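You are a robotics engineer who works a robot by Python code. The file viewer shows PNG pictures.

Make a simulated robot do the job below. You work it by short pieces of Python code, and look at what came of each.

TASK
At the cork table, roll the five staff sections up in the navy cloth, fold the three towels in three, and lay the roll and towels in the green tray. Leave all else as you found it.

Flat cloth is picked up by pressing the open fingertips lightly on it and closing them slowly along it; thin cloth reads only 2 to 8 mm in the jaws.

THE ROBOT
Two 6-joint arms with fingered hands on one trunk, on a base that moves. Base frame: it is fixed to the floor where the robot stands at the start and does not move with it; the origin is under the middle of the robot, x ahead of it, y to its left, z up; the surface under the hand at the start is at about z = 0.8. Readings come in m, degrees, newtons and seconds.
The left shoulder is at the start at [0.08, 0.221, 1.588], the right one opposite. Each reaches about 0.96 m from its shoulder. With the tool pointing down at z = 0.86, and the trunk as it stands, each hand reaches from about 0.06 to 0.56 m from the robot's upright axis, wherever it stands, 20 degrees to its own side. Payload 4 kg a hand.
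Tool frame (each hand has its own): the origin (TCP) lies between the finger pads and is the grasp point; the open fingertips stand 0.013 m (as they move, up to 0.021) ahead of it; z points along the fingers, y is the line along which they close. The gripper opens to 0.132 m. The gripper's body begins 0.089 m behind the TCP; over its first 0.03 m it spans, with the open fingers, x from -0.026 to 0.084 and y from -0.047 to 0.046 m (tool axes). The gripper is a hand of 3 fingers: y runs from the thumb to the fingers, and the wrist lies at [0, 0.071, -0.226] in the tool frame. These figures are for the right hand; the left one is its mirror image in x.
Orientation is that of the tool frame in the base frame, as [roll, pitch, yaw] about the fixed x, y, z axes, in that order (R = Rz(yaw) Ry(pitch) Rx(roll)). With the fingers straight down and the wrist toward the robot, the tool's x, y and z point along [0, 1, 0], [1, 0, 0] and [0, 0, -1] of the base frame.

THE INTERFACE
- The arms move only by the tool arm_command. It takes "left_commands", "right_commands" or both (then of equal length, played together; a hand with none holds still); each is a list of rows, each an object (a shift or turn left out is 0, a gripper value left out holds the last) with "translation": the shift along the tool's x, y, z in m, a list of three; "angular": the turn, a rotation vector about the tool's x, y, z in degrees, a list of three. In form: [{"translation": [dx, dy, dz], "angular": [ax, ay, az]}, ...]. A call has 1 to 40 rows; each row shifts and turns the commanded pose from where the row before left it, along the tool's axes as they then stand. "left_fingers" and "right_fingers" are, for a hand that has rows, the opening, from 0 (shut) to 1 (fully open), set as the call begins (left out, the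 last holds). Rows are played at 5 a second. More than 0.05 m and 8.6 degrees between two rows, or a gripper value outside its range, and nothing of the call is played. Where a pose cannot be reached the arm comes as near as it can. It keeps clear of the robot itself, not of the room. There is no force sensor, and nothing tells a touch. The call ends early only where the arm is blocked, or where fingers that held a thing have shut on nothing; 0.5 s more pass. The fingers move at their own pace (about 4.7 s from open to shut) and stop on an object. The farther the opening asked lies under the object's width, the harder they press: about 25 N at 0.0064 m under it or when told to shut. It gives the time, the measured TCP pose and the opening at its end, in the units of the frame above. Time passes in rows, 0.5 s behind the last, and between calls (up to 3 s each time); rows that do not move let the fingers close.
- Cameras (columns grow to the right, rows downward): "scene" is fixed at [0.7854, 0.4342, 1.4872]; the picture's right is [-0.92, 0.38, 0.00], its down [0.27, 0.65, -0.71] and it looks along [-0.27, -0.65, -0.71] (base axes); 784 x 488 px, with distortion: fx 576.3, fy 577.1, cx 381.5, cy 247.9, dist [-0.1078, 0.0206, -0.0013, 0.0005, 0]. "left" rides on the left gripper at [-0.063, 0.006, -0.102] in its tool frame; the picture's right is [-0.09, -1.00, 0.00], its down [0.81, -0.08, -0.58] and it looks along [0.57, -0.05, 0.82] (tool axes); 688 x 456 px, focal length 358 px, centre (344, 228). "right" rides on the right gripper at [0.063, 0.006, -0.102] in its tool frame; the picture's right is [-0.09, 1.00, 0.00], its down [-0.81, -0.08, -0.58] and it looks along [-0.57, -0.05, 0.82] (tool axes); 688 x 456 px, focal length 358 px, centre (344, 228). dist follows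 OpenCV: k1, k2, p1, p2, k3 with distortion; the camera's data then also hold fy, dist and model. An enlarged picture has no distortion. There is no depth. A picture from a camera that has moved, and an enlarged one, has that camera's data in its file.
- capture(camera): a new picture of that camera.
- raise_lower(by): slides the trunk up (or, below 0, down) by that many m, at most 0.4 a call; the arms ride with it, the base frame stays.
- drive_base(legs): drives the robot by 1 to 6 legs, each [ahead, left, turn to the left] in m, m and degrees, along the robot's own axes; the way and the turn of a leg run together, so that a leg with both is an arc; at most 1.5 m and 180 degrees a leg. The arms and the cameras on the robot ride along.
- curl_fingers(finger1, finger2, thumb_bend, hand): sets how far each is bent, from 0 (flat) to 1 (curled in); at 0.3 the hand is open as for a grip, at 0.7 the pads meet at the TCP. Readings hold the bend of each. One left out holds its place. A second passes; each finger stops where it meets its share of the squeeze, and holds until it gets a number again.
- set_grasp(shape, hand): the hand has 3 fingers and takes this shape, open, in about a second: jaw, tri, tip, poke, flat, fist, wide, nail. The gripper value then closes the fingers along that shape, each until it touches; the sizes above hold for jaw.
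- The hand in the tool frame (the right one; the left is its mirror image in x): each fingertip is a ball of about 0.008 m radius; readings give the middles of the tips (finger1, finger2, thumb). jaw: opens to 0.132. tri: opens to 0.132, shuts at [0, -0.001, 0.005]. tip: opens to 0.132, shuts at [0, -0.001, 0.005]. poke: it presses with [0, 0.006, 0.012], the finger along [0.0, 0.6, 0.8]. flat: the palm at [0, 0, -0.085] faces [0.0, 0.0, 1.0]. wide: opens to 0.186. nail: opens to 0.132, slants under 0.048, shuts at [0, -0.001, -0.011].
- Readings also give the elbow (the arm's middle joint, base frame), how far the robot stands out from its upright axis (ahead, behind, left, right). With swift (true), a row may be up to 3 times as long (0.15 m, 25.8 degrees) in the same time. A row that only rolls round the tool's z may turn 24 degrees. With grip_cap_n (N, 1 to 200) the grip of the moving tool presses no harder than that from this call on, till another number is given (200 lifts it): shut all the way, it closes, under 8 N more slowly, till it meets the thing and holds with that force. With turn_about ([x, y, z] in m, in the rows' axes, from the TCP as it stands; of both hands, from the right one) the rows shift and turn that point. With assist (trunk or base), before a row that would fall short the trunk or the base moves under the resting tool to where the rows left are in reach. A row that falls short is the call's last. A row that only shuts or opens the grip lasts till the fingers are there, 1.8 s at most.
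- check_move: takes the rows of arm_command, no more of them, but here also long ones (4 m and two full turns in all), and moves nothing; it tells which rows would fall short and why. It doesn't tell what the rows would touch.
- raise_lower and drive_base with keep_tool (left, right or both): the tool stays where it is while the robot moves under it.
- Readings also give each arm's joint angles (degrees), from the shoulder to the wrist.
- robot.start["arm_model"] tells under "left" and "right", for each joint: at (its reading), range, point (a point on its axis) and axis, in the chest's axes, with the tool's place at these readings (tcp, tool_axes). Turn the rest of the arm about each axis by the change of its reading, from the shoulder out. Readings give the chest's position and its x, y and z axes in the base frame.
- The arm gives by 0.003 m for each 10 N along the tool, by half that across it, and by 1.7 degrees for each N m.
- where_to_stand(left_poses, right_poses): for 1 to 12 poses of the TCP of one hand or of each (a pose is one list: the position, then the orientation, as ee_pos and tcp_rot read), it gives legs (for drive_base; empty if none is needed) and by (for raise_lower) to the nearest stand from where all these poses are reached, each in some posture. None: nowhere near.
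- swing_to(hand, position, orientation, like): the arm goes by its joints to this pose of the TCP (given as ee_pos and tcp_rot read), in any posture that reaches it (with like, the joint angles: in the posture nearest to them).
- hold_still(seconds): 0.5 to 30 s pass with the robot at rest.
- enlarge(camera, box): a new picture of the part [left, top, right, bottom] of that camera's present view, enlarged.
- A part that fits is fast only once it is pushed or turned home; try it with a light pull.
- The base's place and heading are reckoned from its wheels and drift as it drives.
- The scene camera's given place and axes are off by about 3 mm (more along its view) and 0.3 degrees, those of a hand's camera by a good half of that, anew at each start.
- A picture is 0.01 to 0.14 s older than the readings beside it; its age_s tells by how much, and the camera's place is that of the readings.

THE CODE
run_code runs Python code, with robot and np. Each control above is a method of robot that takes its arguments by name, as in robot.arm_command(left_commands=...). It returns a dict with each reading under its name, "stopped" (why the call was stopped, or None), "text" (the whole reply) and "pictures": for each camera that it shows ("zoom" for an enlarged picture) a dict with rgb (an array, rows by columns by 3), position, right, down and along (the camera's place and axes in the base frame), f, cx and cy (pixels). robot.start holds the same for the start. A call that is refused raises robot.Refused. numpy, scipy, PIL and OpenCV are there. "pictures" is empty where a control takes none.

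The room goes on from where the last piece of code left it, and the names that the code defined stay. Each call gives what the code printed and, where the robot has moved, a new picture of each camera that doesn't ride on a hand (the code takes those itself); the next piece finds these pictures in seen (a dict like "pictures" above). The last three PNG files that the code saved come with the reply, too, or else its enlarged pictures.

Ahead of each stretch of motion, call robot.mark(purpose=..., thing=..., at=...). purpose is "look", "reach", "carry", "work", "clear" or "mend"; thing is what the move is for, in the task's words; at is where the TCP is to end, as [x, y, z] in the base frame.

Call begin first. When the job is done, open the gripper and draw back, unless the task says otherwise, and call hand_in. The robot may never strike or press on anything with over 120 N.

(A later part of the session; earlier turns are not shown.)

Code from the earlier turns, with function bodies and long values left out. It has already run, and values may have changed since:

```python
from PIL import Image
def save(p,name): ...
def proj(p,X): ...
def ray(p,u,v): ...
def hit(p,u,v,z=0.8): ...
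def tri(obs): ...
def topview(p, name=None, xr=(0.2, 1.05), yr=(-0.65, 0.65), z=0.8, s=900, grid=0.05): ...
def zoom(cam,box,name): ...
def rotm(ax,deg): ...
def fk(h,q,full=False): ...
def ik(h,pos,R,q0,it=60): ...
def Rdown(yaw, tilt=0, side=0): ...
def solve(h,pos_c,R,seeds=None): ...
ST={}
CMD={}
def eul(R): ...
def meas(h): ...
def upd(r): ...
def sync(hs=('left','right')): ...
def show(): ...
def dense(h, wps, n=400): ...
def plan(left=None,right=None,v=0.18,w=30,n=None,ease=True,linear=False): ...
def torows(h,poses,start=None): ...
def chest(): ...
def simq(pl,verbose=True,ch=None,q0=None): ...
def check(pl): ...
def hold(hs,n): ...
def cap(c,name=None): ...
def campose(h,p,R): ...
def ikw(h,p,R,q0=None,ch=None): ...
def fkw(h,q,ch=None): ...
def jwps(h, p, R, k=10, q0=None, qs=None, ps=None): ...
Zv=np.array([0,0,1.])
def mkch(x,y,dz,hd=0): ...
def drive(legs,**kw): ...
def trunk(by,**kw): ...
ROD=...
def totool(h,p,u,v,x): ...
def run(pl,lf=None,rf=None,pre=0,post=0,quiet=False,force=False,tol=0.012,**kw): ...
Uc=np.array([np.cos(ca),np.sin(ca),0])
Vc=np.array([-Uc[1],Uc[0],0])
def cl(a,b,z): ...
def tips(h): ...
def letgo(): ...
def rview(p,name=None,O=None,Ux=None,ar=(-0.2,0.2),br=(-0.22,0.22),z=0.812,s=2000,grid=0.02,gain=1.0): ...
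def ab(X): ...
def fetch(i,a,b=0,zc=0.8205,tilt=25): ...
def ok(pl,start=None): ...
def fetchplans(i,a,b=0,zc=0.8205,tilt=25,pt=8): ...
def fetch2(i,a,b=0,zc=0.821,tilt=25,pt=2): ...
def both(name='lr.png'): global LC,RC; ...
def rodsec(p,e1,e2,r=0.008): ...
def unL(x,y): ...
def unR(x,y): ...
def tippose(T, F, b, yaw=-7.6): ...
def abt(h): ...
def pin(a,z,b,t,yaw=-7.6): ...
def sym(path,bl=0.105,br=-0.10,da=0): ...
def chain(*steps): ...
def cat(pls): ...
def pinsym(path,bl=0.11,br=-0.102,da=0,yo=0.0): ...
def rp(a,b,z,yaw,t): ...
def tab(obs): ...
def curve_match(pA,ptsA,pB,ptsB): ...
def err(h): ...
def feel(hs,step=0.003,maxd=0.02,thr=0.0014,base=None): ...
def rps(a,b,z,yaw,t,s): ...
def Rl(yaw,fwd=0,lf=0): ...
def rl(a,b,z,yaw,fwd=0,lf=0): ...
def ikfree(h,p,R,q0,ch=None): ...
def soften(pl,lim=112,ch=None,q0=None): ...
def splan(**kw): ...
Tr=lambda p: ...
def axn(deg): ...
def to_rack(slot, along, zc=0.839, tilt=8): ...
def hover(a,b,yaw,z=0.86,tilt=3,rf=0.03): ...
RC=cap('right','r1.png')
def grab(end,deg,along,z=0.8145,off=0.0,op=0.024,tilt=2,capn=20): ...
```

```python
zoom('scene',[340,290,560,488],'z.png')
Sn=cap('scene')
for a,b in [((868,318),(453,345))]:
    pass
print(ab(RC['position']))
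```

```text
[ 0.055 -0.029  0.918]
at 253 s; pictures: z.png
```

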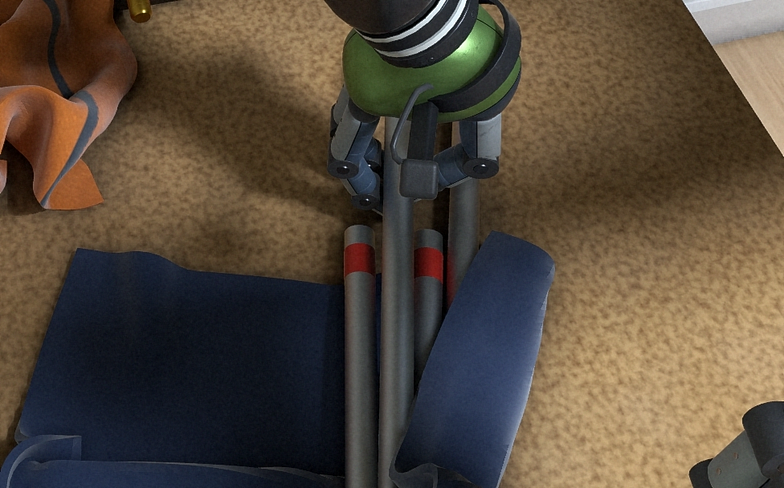

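```python
def rodpos(p,e1,e2,u3,r=0.008):
    # e1,e2: px on the two silhouette edges; u3: axis direction (base)
    u3=u3/np.linalg.norm(u3)
    d=[ray(p,*e) for e in(e1,e2)];d=[x/np.linalg.norm(x) for x in d]
    dp=[x-(x@u3)*u3 for x in d];n=[x/np.linalg.norm(x) for x in dp]
    h=np.arccos(n[0]@n[1])/2;m=n[0]+n[1];m/=np.linalg.norm(m);D=r/np.sin(h)
    md=(d[0]+d[1])/2;al=(md@u3)/(md@m)*D
    return ab(p['position']+m*D+u3*al).round(4)
def udir(deg,sl=0): 
    u,n=axn(deg);return Uc*u[0]+Vc*u[1]+Zv*sl
old=dict(RC);old['position']=RC['position']+(cl(0.035,-0.085,0.861)+np.array([-0.0018,0,0])-meas('right')[0])
print('old pic (approx pose)')
for nm,e1,e2 in [('mid',(528,334),(528,376)),('mid end',(722,324),(724,353)),('near',(530,418),(530,460)),('near end',(748,381),(752,409))]:
    print(nm,rodpos(old,unR(*e1),unR(*e2),udir(20)))
print('now')
for nm,e1,e2 in [('mid',(600,310),(600,376)),('mid end',(835,300),(838,344)),('Pa',(520,251),(520,312)),('F',(540,390),(540,447)),('near',(620,435),(628,487)),('near end',(816,394),(822,432))]:
    print(nm,rodpos(RC,unR(*e1),unR(*e2),udir(20)))
Image.fromarray(np.rot90(RC['rgb'],1)).resize((912,1376),Image.LANCZOS).crop((0,400,912,1150)).save('c.png')
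```

```text
old pic (approx pose)
mid [ 0.045 -0.054  0.816]
mid end [ 0.007 -0.149  0.814]
near [ 0.014 -0.041  0.81 ]
near end [-0.03  -0.152  0.814]
now
mid [ 0.043 -0.06   0.835]
mid end [ 0.012 -0.142  0.844]
Pa [ 0.065 -0.054  0.816]
F [ 0.028 -0.044  0.809]
near [ 0.003 -0.059  0.812]
near end [-0.03  -0.143  0.821]
at 253 s; pictures: c.png
```

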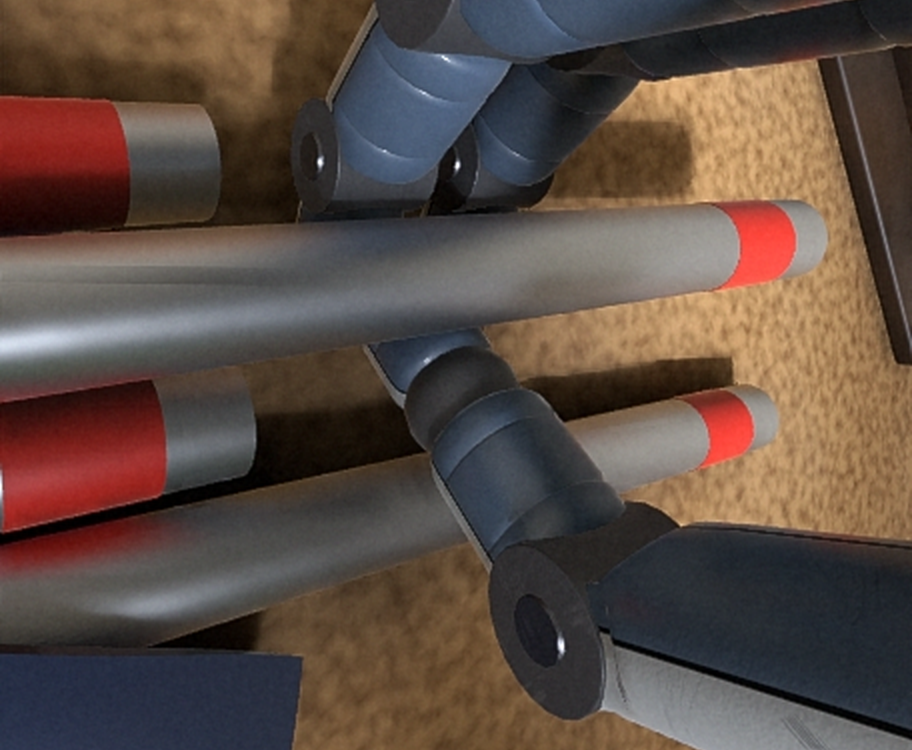

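```python
p,R=CMD['right']
robot.mark(purpose='mend',thing='staff section',at=(p+[0,0,0.005]).tolist())
run({'right':[(p+[0,0,0.001],R),(p+[0,0,0.003],R),(p+[0,0,0.005],R),(p+[0,0,0.005],R)]},rf=0.021,quiet=True)
both('lr.png');print(ST['right_width'],abt('right'))
```

```text
0.0207 [[0.0518, -0.0821, 0.8159], [0.0457, -0.1043, 0.8159], [0.0127, -0.0793, 0.8149]]
at 255 s; pictures: scene, lr.png
```

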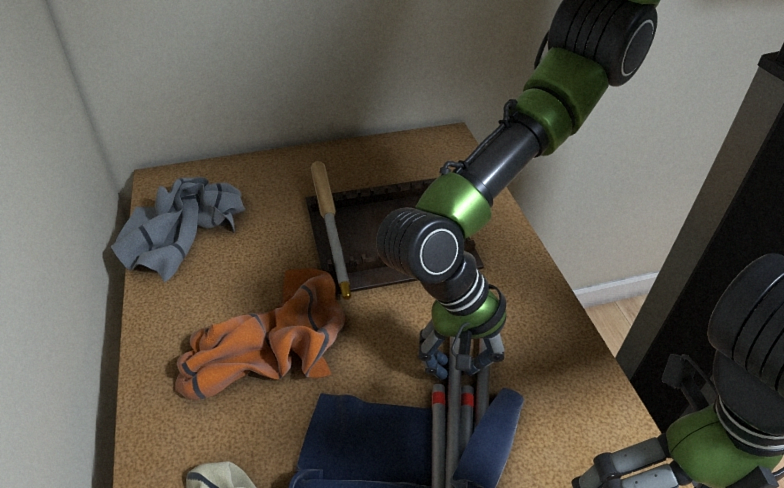

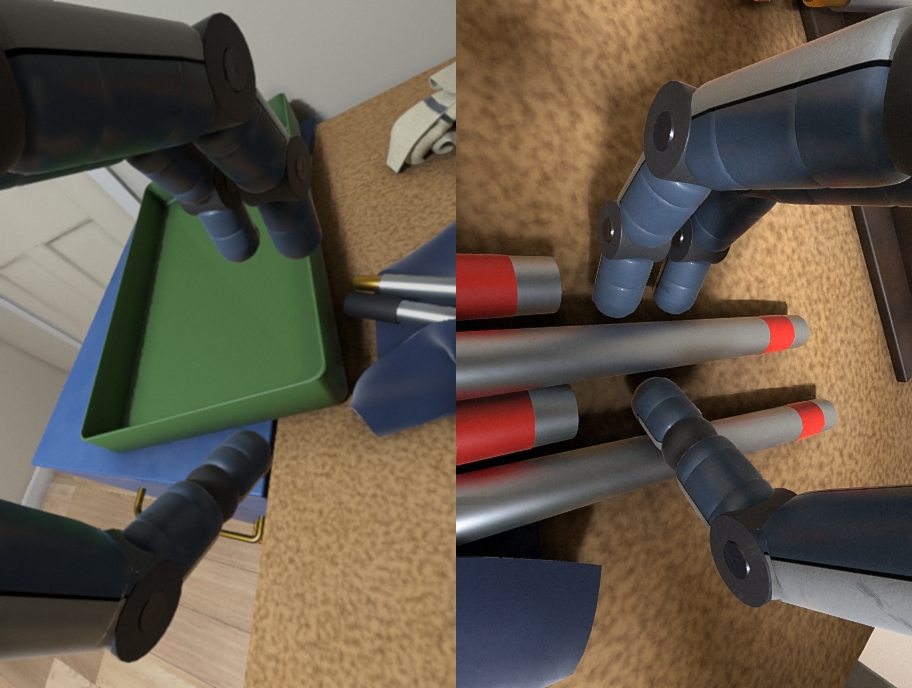

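```python
im=np.rot90(RC['rgb'],1)
Image.fromarray(im).resize((456*3,688*3),Image.LANCZOS).crop((0,690,1368,1690)).save('c.png')
def edges(im,x,y0,y1):
    g=im[y0:y1,x-2:x+3].astype(float).mean(1);print(x,[(y0+i,)+tuple(g[i].round().astype(int)) for i in range(len(g))])
for nm,e1,e2 in [('mid',(600,322),(600,379)),('mid end',(778,316),(780,352)),('Pa',(500,254),(500,317)),('F',(540,386),(540,446)),('near',(610,444),(616,497)),('near end',(808,402),(812,436))]:
    print(nm,rodpos(RC,unR(*e1),unR(*e2),udir(20)))
```

```text
mid [ 0.04  -0.064  0.826]
mid end [ 0.007 -0.146  0.817]
Pa [ 0.066 -0.05   0.82 ]
F [ 0.03  -0.043  0.819]
near [ 0.002 -0.055  0.815]
near end [-0.043 -0.154  0.81 ]
at 255 s; pictures: c.png
```

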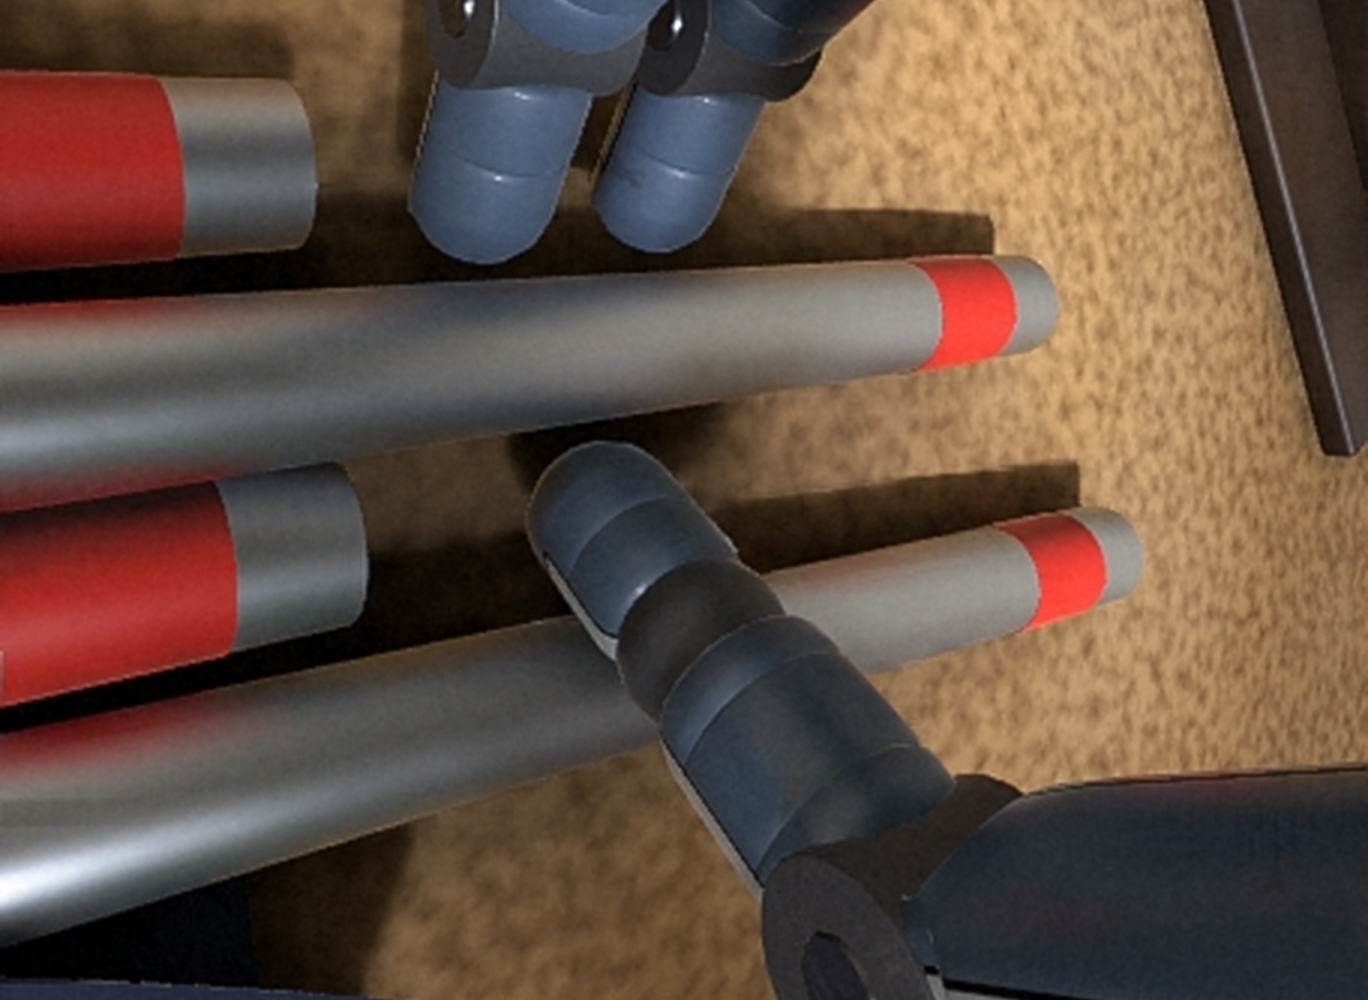

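```python
f=lambda x,y:unR(456+(x+0.5)/3-0.5,230+(y+0.5)/3-0.5)
for nm,e1,e2 in [('mid0',(20,306),(20,509)),('mid',(450,283),(450,438)),('mid',(650,272),(650,411)),('mid end',(915,258),(920,370)),('Pa',(160,75),(175,260)),('F',(215,480),(235,652)),('near',(450,637),(470,808)),('near end',(995,523),(1020,630))]:
    print(nm,rodpos(RC,f(*e1),f(*e2),udir(20)))
```

```text
mid0 [ 0.051 -0.033  0.822]
mid [ 0.037 -0.069  0.817]
mid [ 0.029 -0.092  0.818]
mid end [ 0.012 -0.136  0.816]
Pa [ 0.065 -0.052  0.82 ]
F [ 0.03  -0.042  0.815]
near [ 0.006 -0.052  0.822]
near end [-0.033 -0.137  0.815]
at 255 s; pictures: none, as the robot has not moved
```

```python
p,R=CMD['right']
run({'right':[(p+[0,0,0.001],R)]*2},rf=0,grip_cap_n=14,quiet=True)
print(ST['right_width'],abt('right'),err('right'))
both('lr.png')
```

```text
0.0135 [[0.0488, -0.0816, 0.8177], [0.0394, -0.1037, 0.8174], [0.0181, -0.0822, 0.8184]] [-0.002 -0.     0.002]
at 256 s; pictures: scene, lr.png
```

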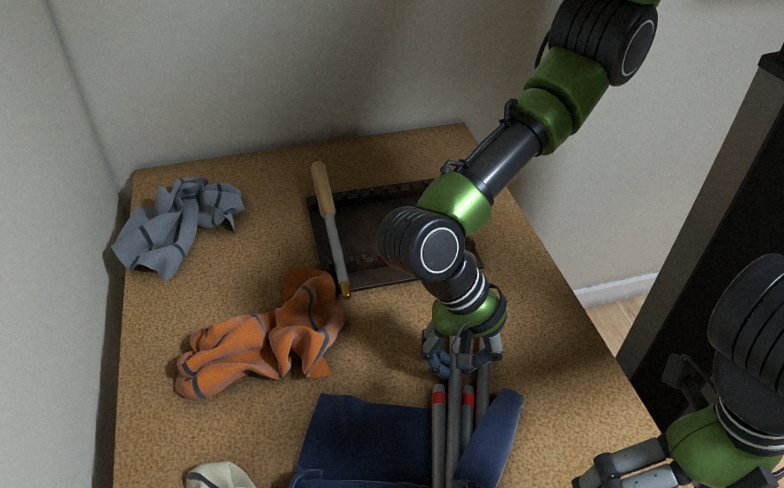

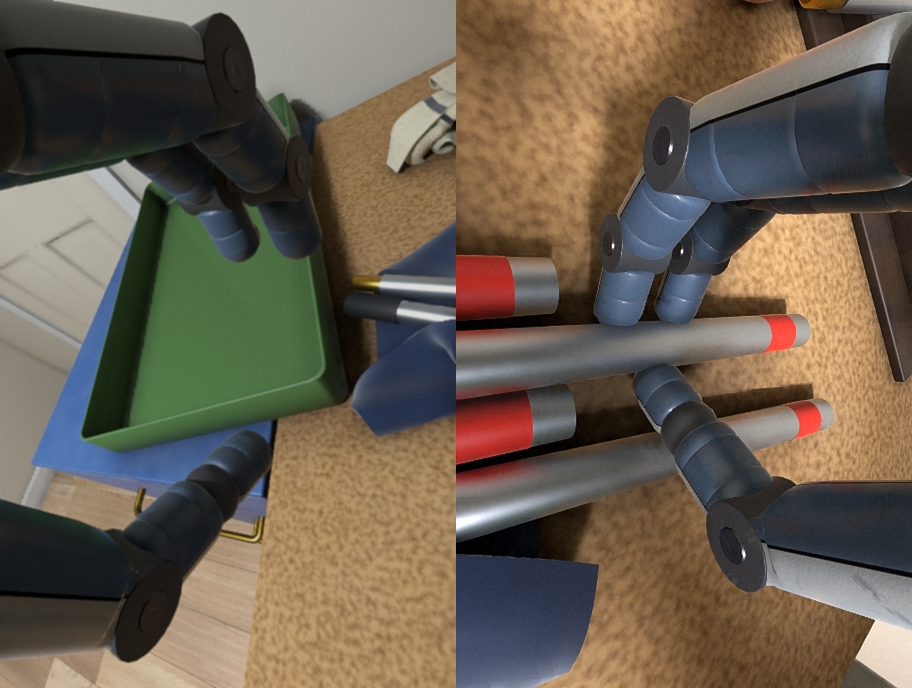

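```python
p,R=CMD['right'];U=udir(20.3)
robot.mark(purpose='mend',thing='staff section',at=(p-U*0.11+[0,0,0.05]).tolist())
run(splan(right=[(p-U*0.03+[0,0,0.018],R),(p-U*0.11+[0,0,0.05],Rdown(-27,7))],v=0.1),grip_cap_n=20,quiet=True)
print(ST['right_width'],abt('right'),err('right'))
both('lr.png')
```

```text
0.0137 [[0.0112, -0.1844, 0.8689], [0.0022, -0.2067, 0.8684], [-0.0195, -0.1855, 0.8672]] [-0.002 -0.     0.001]
at 258 s; pictures: scene, lr.png
```

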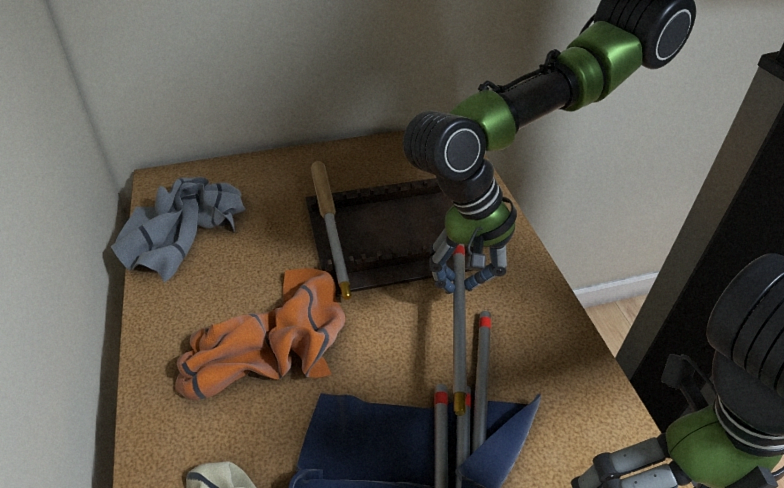

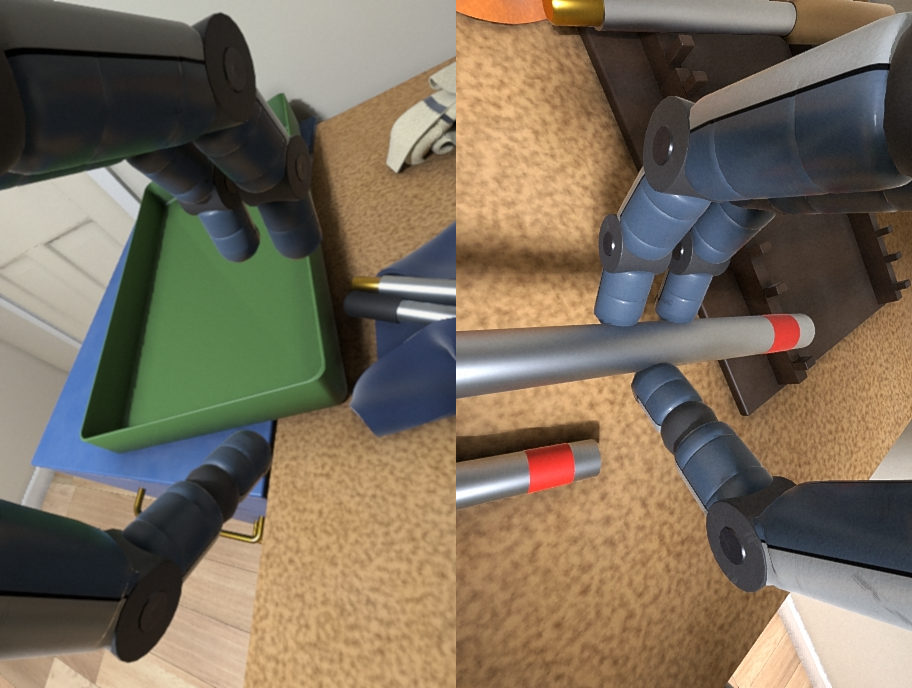

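```python
to_rack(2,-0.045,zc=0.839)
both('lr.png');print(ST['right_width'])
```

```text
placed [[0.0051, -0.4223, 0.8426], [0.0035, -0.4463, 0.842], [-0.0223, -0.4325, 0.8413]] [-0.001 -0.     0.002]
0.0287
at 262 s; pictures: scene, lr.png
```

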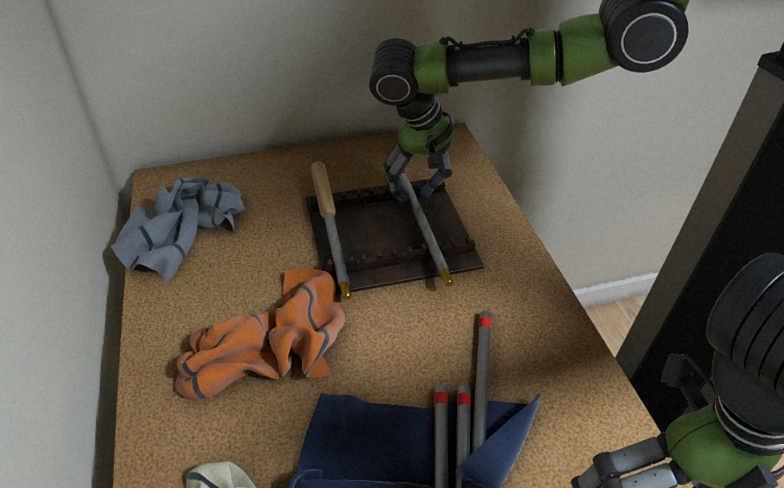

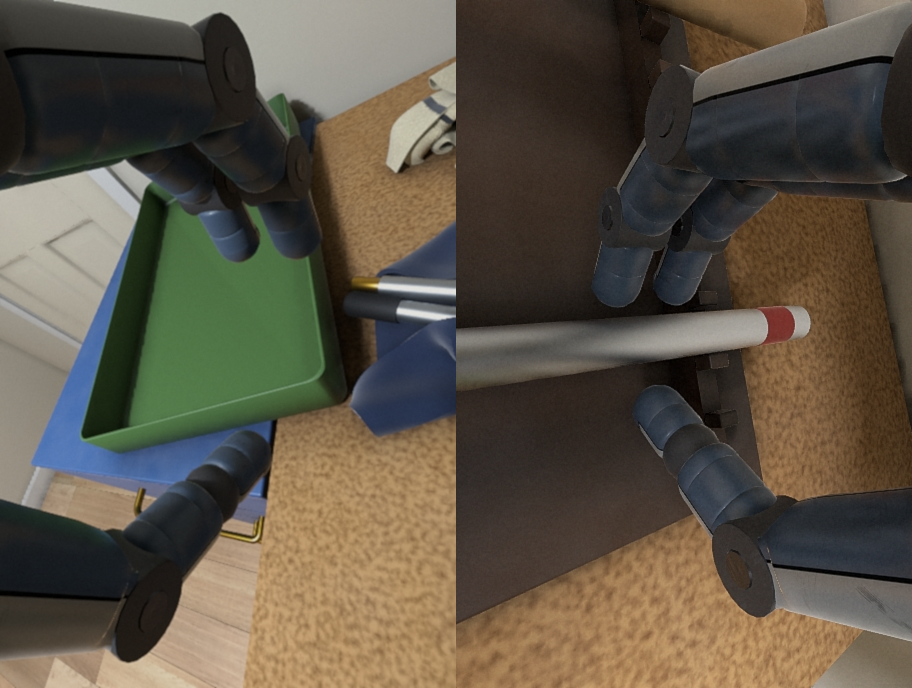

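```python
print(ROD)
hover(-0.008,-0.083,-30,z=0.855)
both('lr.png')
rview(RC,'v.png',ar=(-0.1,0.12),br=(-0.22,0.02),z=0.814,s=3500,grid=0.01)
```

```text
{1: array([ 0.39 , -0.222,  0.838]), 2: array([ 0.441, -0.223,  0.836]), 3: array([ 0.489, -0.231,  0.836]), 4: array([ 0.54 , -0.238,  0.836]), 5: array([ 0.592, -0.251,  0.838])}
at 266 s; pictures: scene, lr.png, v.png
```

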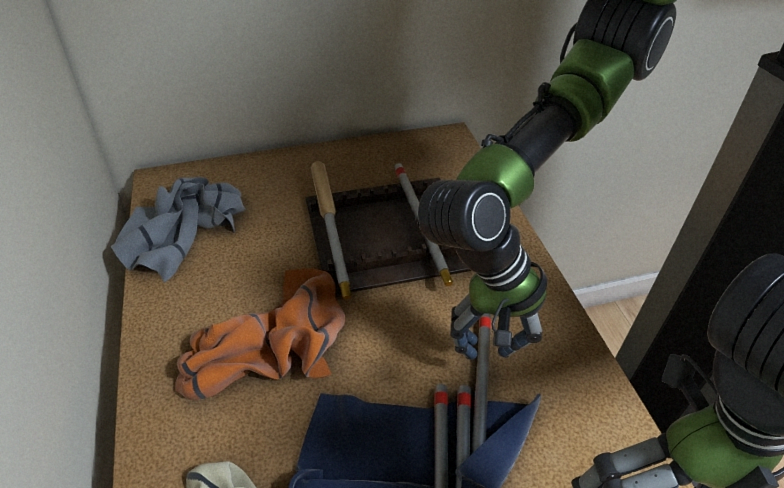

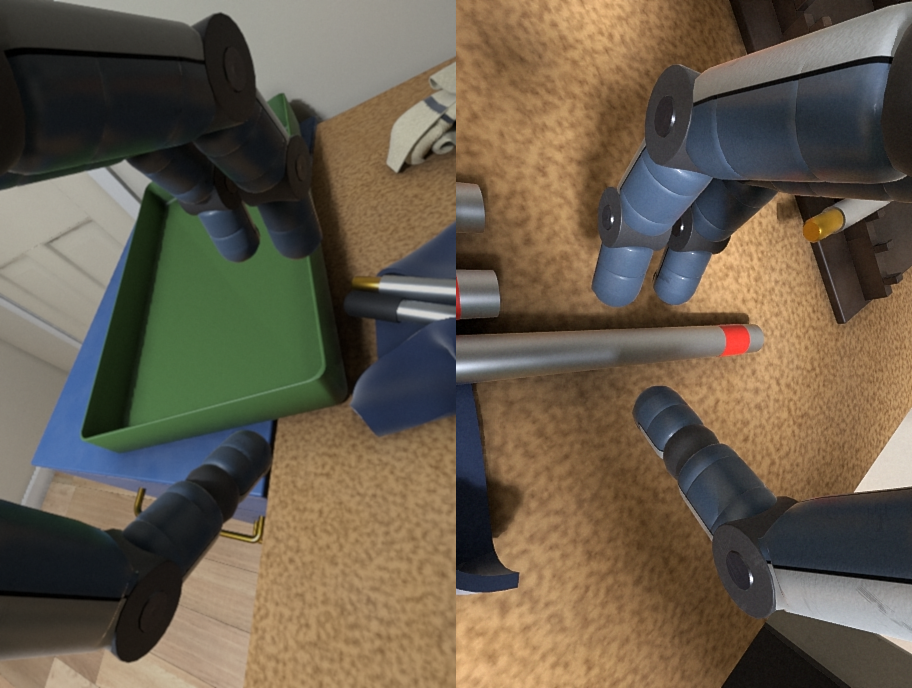

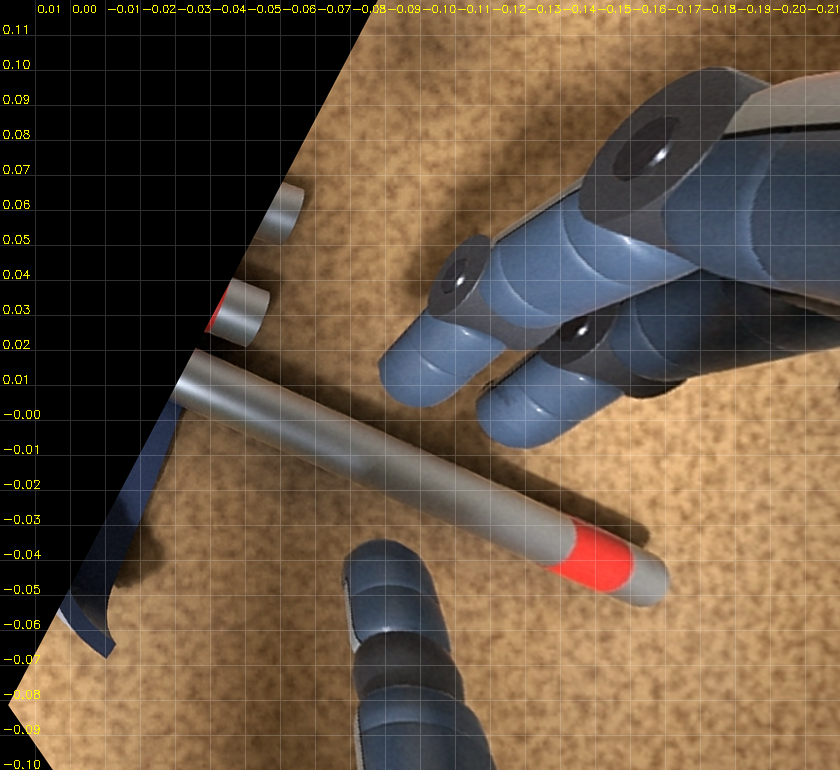

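```python
def crop(p,box,k=3,name='c.png',side='right'):
    global CF
    im=np.rot90(p['rgb'],1 if side=='right' else -1)
    x0,y0,x1,y1=box;o=456 if side=='right' else 0
    Image.fromarray(im).crop((x0-o,y0,x1-o,y1)).resize(((x1-x0)*k,(y1-y0)*k),Image.LANCZOS).save(name)
    CF=lambda x,y:(unR if side=='right' else unL)(x0+(x+0.5)/k-0.5,y0+(y+0.5)/k-0.5)
crop(RC,(456,170,790,420),4)
Sn=cap('scene')
print(tab([(RC,*unR(735,339)),(Sn,485,322)]))
```

```text
(array([-0.048, -0.173,  0.786]), np.float64(0.002))
at 266 s; pictures: c.png
```

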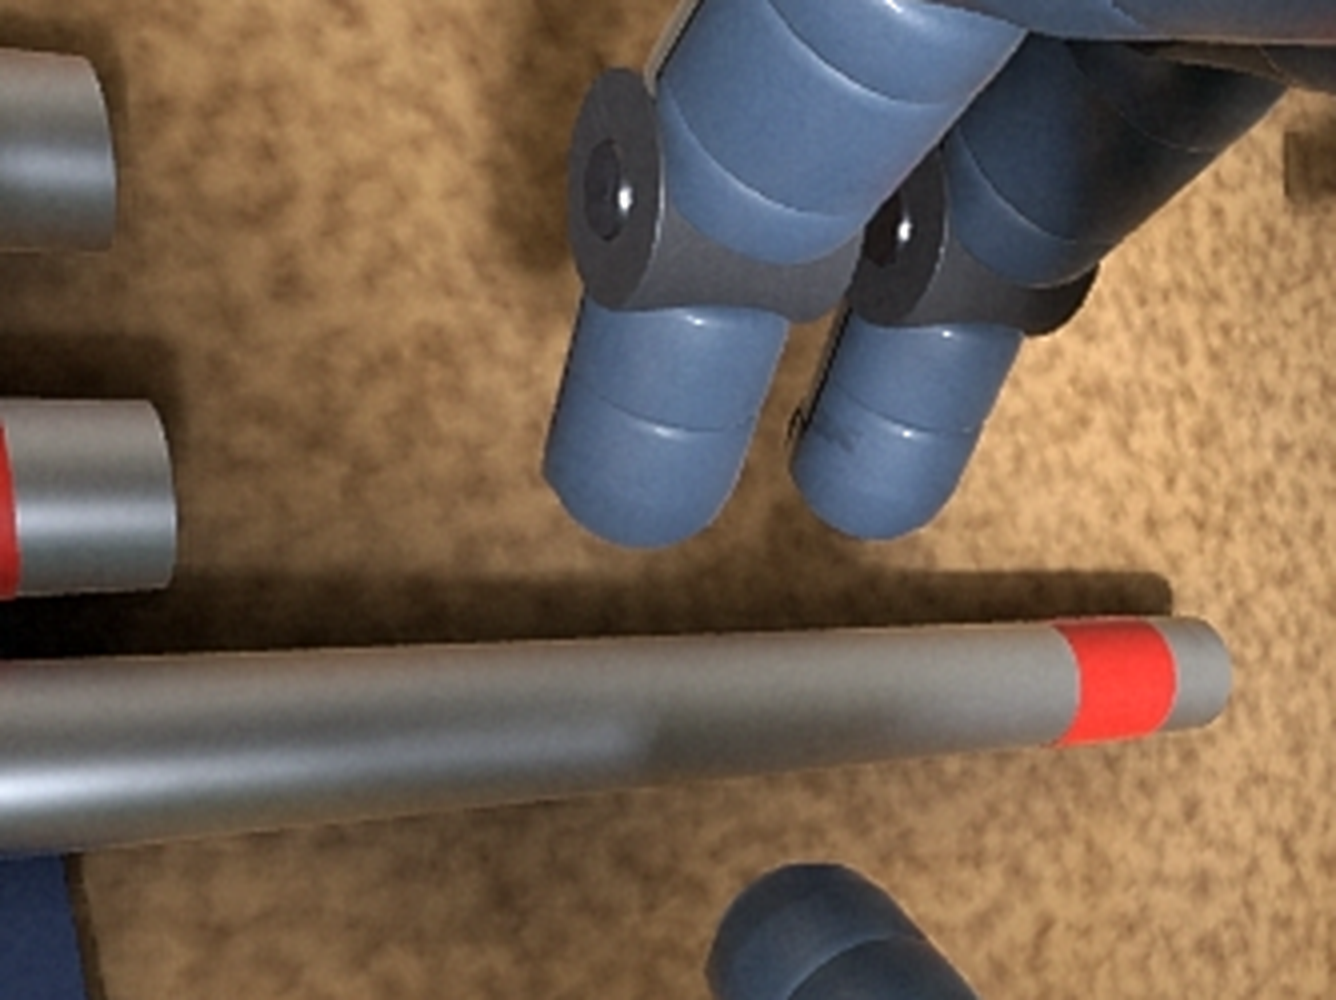

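```python
for nm,e1,e2 in [('a',(40,660),(40,853)),('b',(560,642),(560,800)),('c',(1055,624),(1058,746)),('F',(20,400),(20,597)),('Pa',(20,52),(20,250))]:
    print(nm,rodpos(RC,CF(*e1),CF(*e2),udir(23)))
```

```text
a [ 0.012 -0.034  0.819]
b [-0.007 -0.076  0.818]
c [-0.035 -0.139  0.815]
F [ 0.032 -0.043  0.821]
Pa [ 0.058 -0.057  0.818]
at 266 s; pictures: none, as the robot has not moved
```

```python
g,u,yaw=grab((-0.0445,-0.161),24.1,0.104,z=0.820,op=0.028,capn=14)
assert 0.009<ST['right_width']<0.02
p,R=CMD['right'];U=udir(24.1)
run(splan(right=[(p-U*0.03+[0,0,0.018],R),(p-U*0.10+[0,0,0.05],Rdown(-29,7))],v=0.12),grip_cap_n=20,quiet=True)
print(ST['right_width'],abt('right'),err('right'))
both('lr.png')
```

```text
down [[0.0211, -0.0639, 0.817], [0.0119, -0.0859, 0.8164], [-0.0249, -0.0572, 0.8155]] [-0.002  0.     0.001]
w 0.0131 [[0.0144, -0.0617, 0.815], [0.0051, -0.0843, 0.816], [-0.0138, -0.0622, 0.817]] [-0.002 -0.     0.001]
0.0129 [[-0.0272, -0.1525, 0.8667], [-0.0357, -0.1749, 0.8667], [-0.0545, -0.1543, 0.866]] [-0.002 -0.001  0.001]
at 271 s; pictures: scene, lr.png
```

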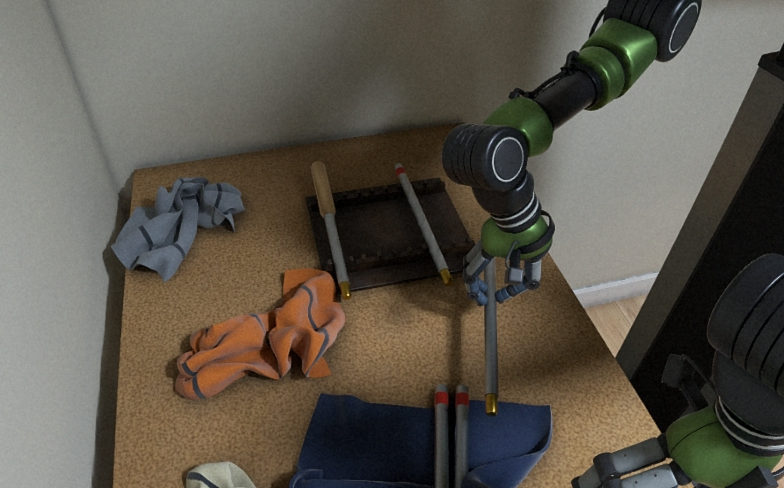

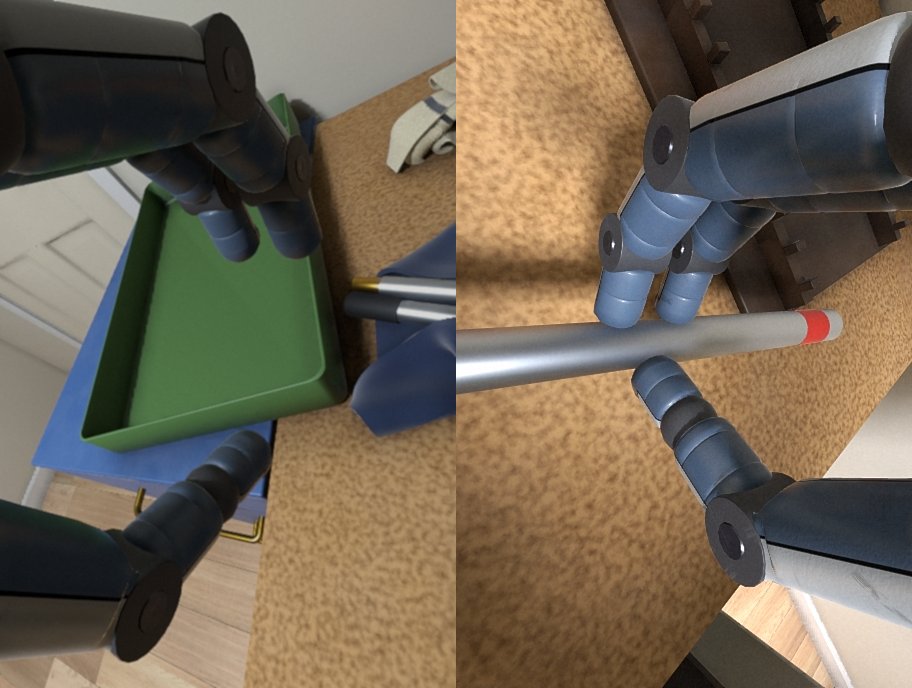

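```python
to_rack(3,-0.04,zc=0.840)
hover(0.085,0.04,-27,z=0.862)
both('lr.png')
rview(RC,'v.png',ar=(-0.04,0.2),br=(-0.1,0.14),z=0.815,s=3500,grid=0.01,gain=1.5)
```

```text
placed [[0.0543, -0.4181, 0.8409], [0.054, -0.4421, 0.841], [0.0293, -0.4292, 0.8397]] [-0.    -0.001  0.   ]
at 280 s; pictures: scene, lr.png, v.png
```

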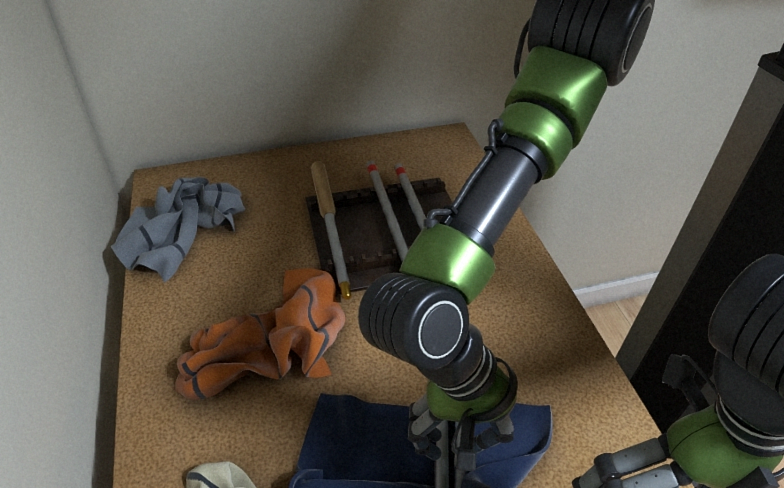

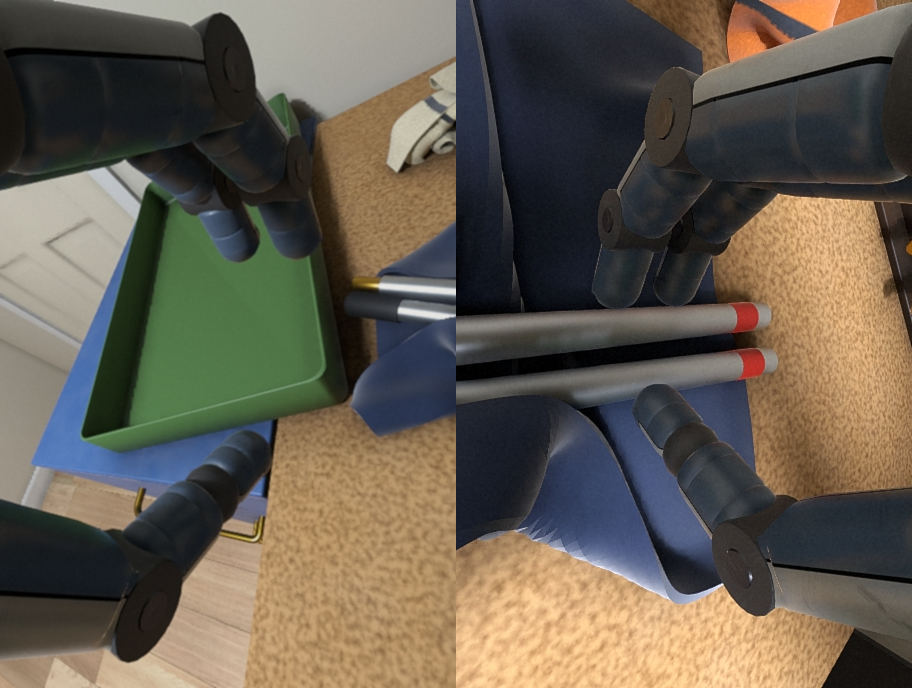

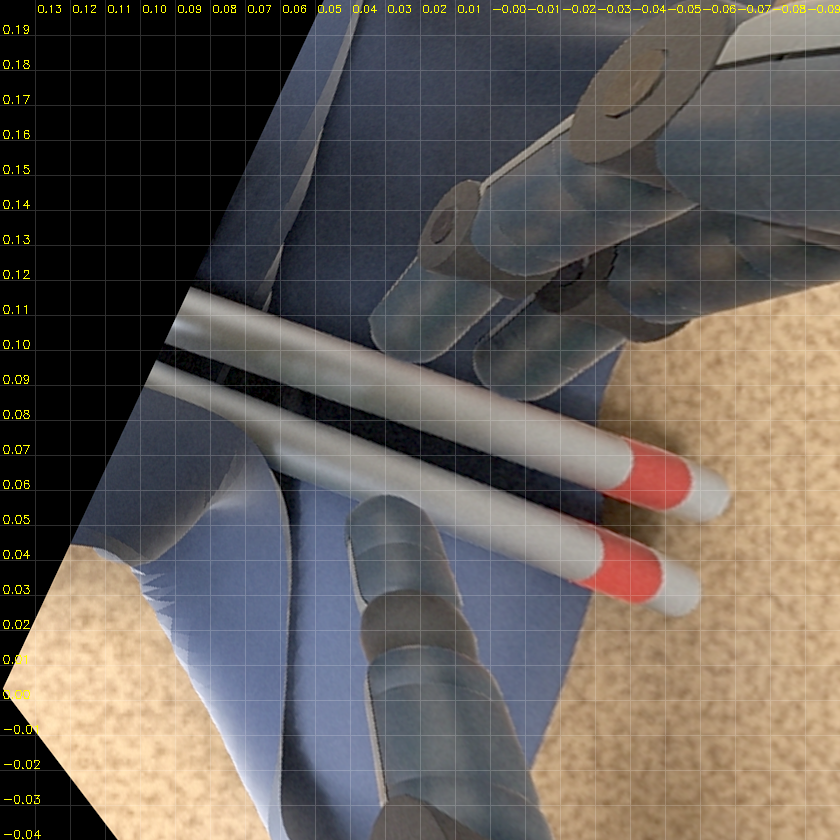

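```python
crop(RC,(456,230,790,480),4)
```

```text
at 280 s; pictures: c.png
```

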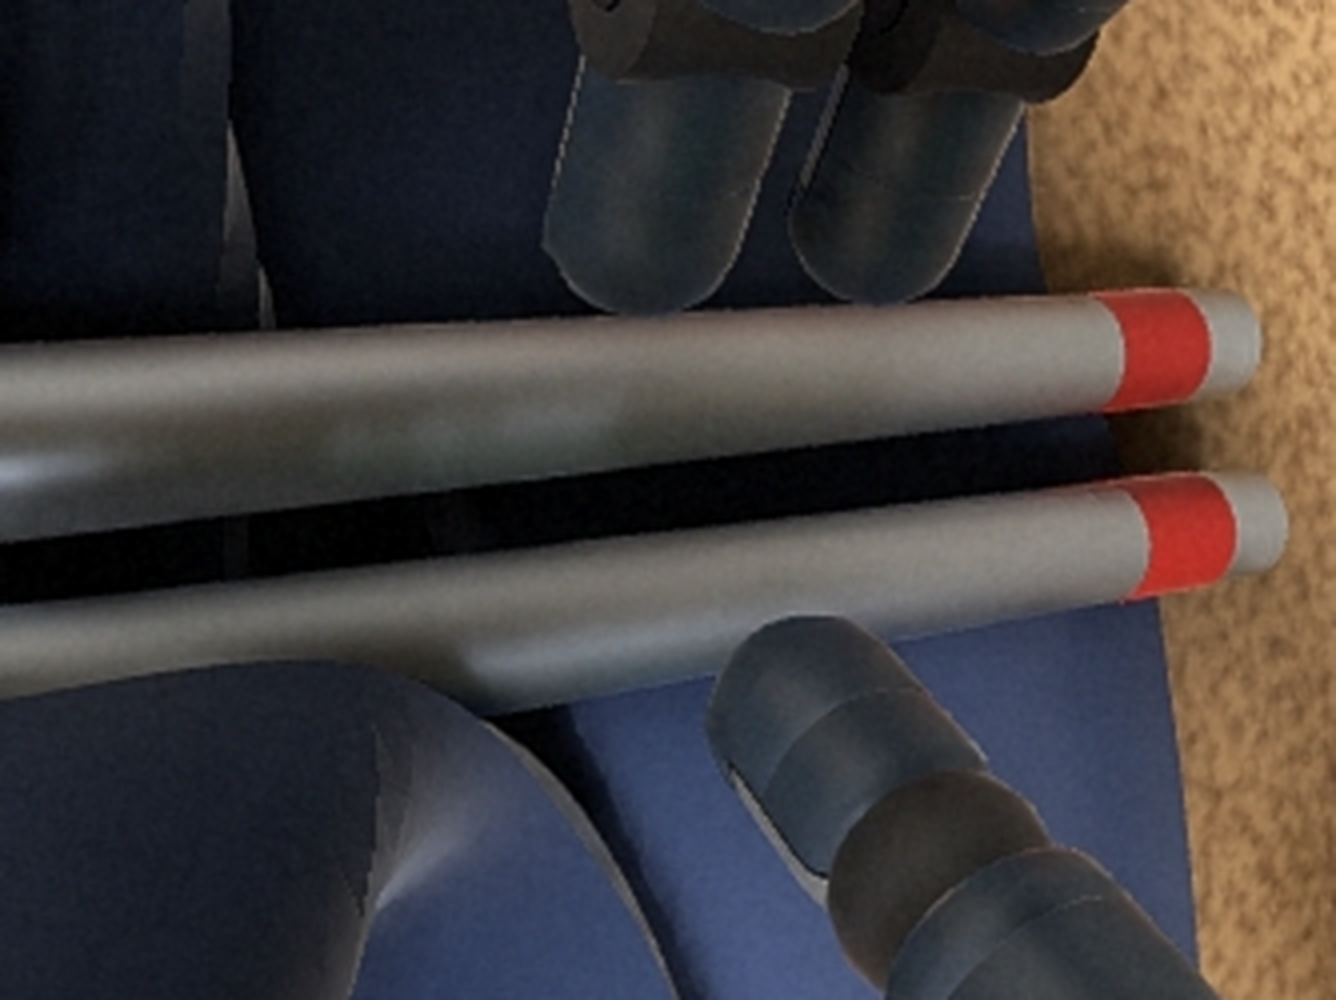

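```python
for nm,e1,e2 in [('Pa0',(20,343),(20,541)),('Pa1',(450,322),(455,490)),('Pa2',(1095,292),(1102,412)),('F1',(520,549),(540,709)),('F2',(1118,480),(1128,600))]:
    print(nm,rodpos(RC,CF(*e1),CF(*e2),udir(20)))
```

```text
Pa0 [0.109 0.089 0.828]
Pa1 [0.098 0.056 0.828]
Pa2 [ 0.069 -0.028  0.824]
F1 [0.074 0.057 0.825]
F2 [ 0.045 -0.02   0.824]
at 280 s; pictures: none, as the robot has not moved
```

```python
u,n=axn(19)
g,u,yaw=grab(np.array([0.058,-0.060])+n*0.007,19,0.112,z=0.828,off=0.0045,op=0.028,capn=14)
both('lr.png')
```

```text
right n 5 maxerr 0.0336@4 qmin [-30.  34.   0.  11.  31. -88.  43.] qmax [-29.  44.   0.  31.  31. -79.  50.] maxstep 20.0 end elbow/wrist [[0.43, 0.03, 1.31], [0.65, 0.15, 1.07]]
Traceback (most recent call last):
  File "code116", line 3, in <module>
    g,u,yaw=grab(np.array([0.058,-0.060])+n*0.007,19,0.112,z=0.828,off=0.0045,op=0.028,capn=14)
            ~~~~^^^^^^^^^^^^^^^^^^^^^^^^^^^^^^^^^^^^^^^^^^^^^^^^^^^^^^^^^^^^^^^^^^^^^^^^^^^^^^^
  File "code100", line 6, in grab
    run(plan(right=[(t+nb*off+[0,0,0.02],R),(t+nb*off,R)],v=0.08),rf=op,quiet=True)
    ~~~^^^^^^^^^^^^^^^^^^^^^^^^^^^^^^^^^^^^^^^^^^^^^^^^^^^^^^^^^^^^^^^^^^^^^^^^^^^^
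  File "code14", line 13, in run
    simq(pl);raise RuntimeError(t[:700])
             ^^^^^^^^^^^^^^^^^^^^^^^^^^^
RuntimeError: right hand would fall short: row 3, 4 (row 3: the arm is stretched; short by 0.011 m and 0.0 degrees; the last pose is in reach with the trunk moved by -0.15 m; with assist the robot looks for a place from which the rows are in reach)
right fingertips at the last pose, as now bent (base frame): [[0.632, 0.188, 0.825], [0.621, 0.166, 0.825], [0.588, 0.196, 0.824]]
at 280 s; pictures: scene
```

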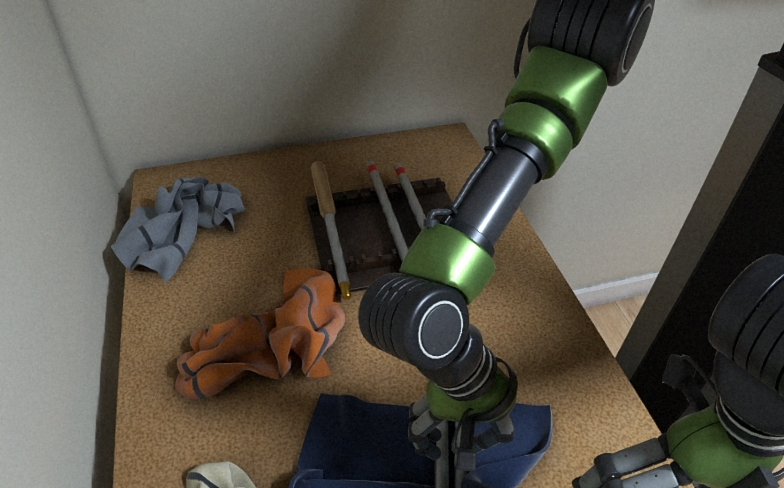

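```python
u,n=axn(20.6)
g,u,yaw=grab(np.array([0.033,-0.052])-n*0.005,20.6,0.098,z=0.8275,off=-0.004,op=0.028,capn=14,tilt=8)
both('lr.png')
```

```text
down [[0.0826, 0.046, 0.8261], [0.0741, 0.0231, 0.8268], [0.0365, 0.0505, 0.8208]] [-0.002  0.     0.001]
w 0.0101 [[0.0818, 0.0457, 0.8264], [0.0682, 0.0253, 0.8262], [0.0539, 0.0428, 0.8256]] [-0.002 -0.     0.002]
at 283 s; pictures: scene, lr.png
```

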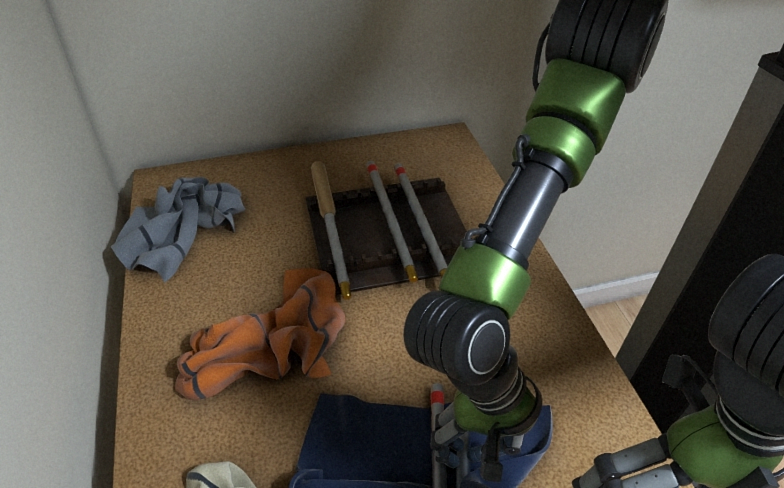

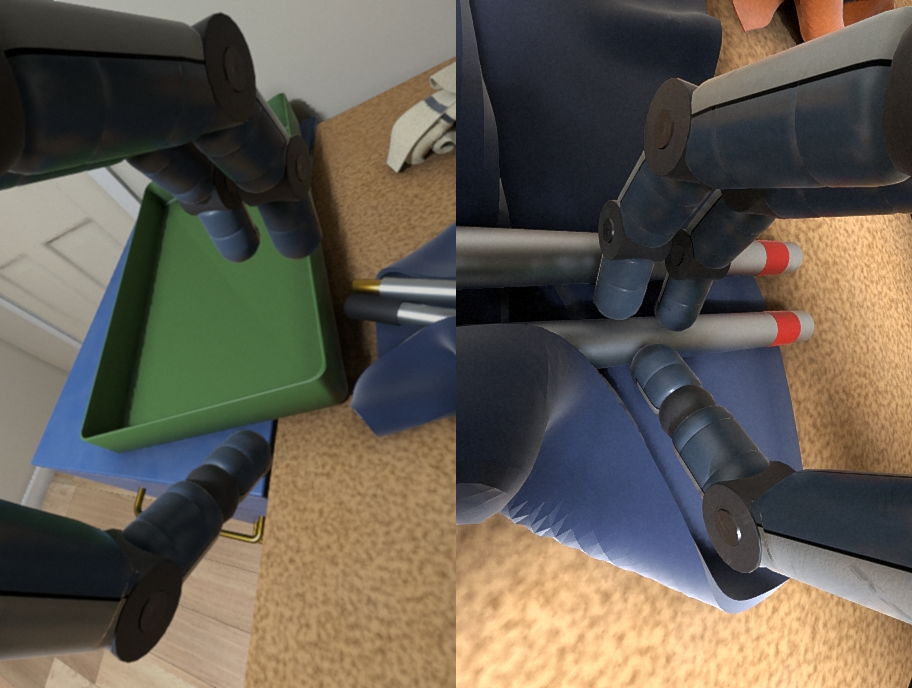

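```python
p,R=CMD['right'];q=p+[0.001,0,-0.0052]
run({'right':[(p,R),(q,R),(q,R)]},rf=0.02,quiet=True)
print(abt('right'),err('right'))
run(hold(['right'],2),rf=0,grip_cap_n=14,quiet=True)
print(ST['right_width'],abt('right'),err('right'));both('lr.png')
```

```text
[[0.0856, 0.0458, 0.8227], [0.0746, 0.0242, 0.8208], [0.0499, 0.0469, 0.8191]] [-0.002  0.     0.001]
0.012 [[0.0829, 0.047, 0.8201], [0.0742, 0.025, 0.8209], [0.0527, 0.0446, 0.8179]] [-0.002  0.     0.001]
at 286 s; pictures: scene, lr.png
```

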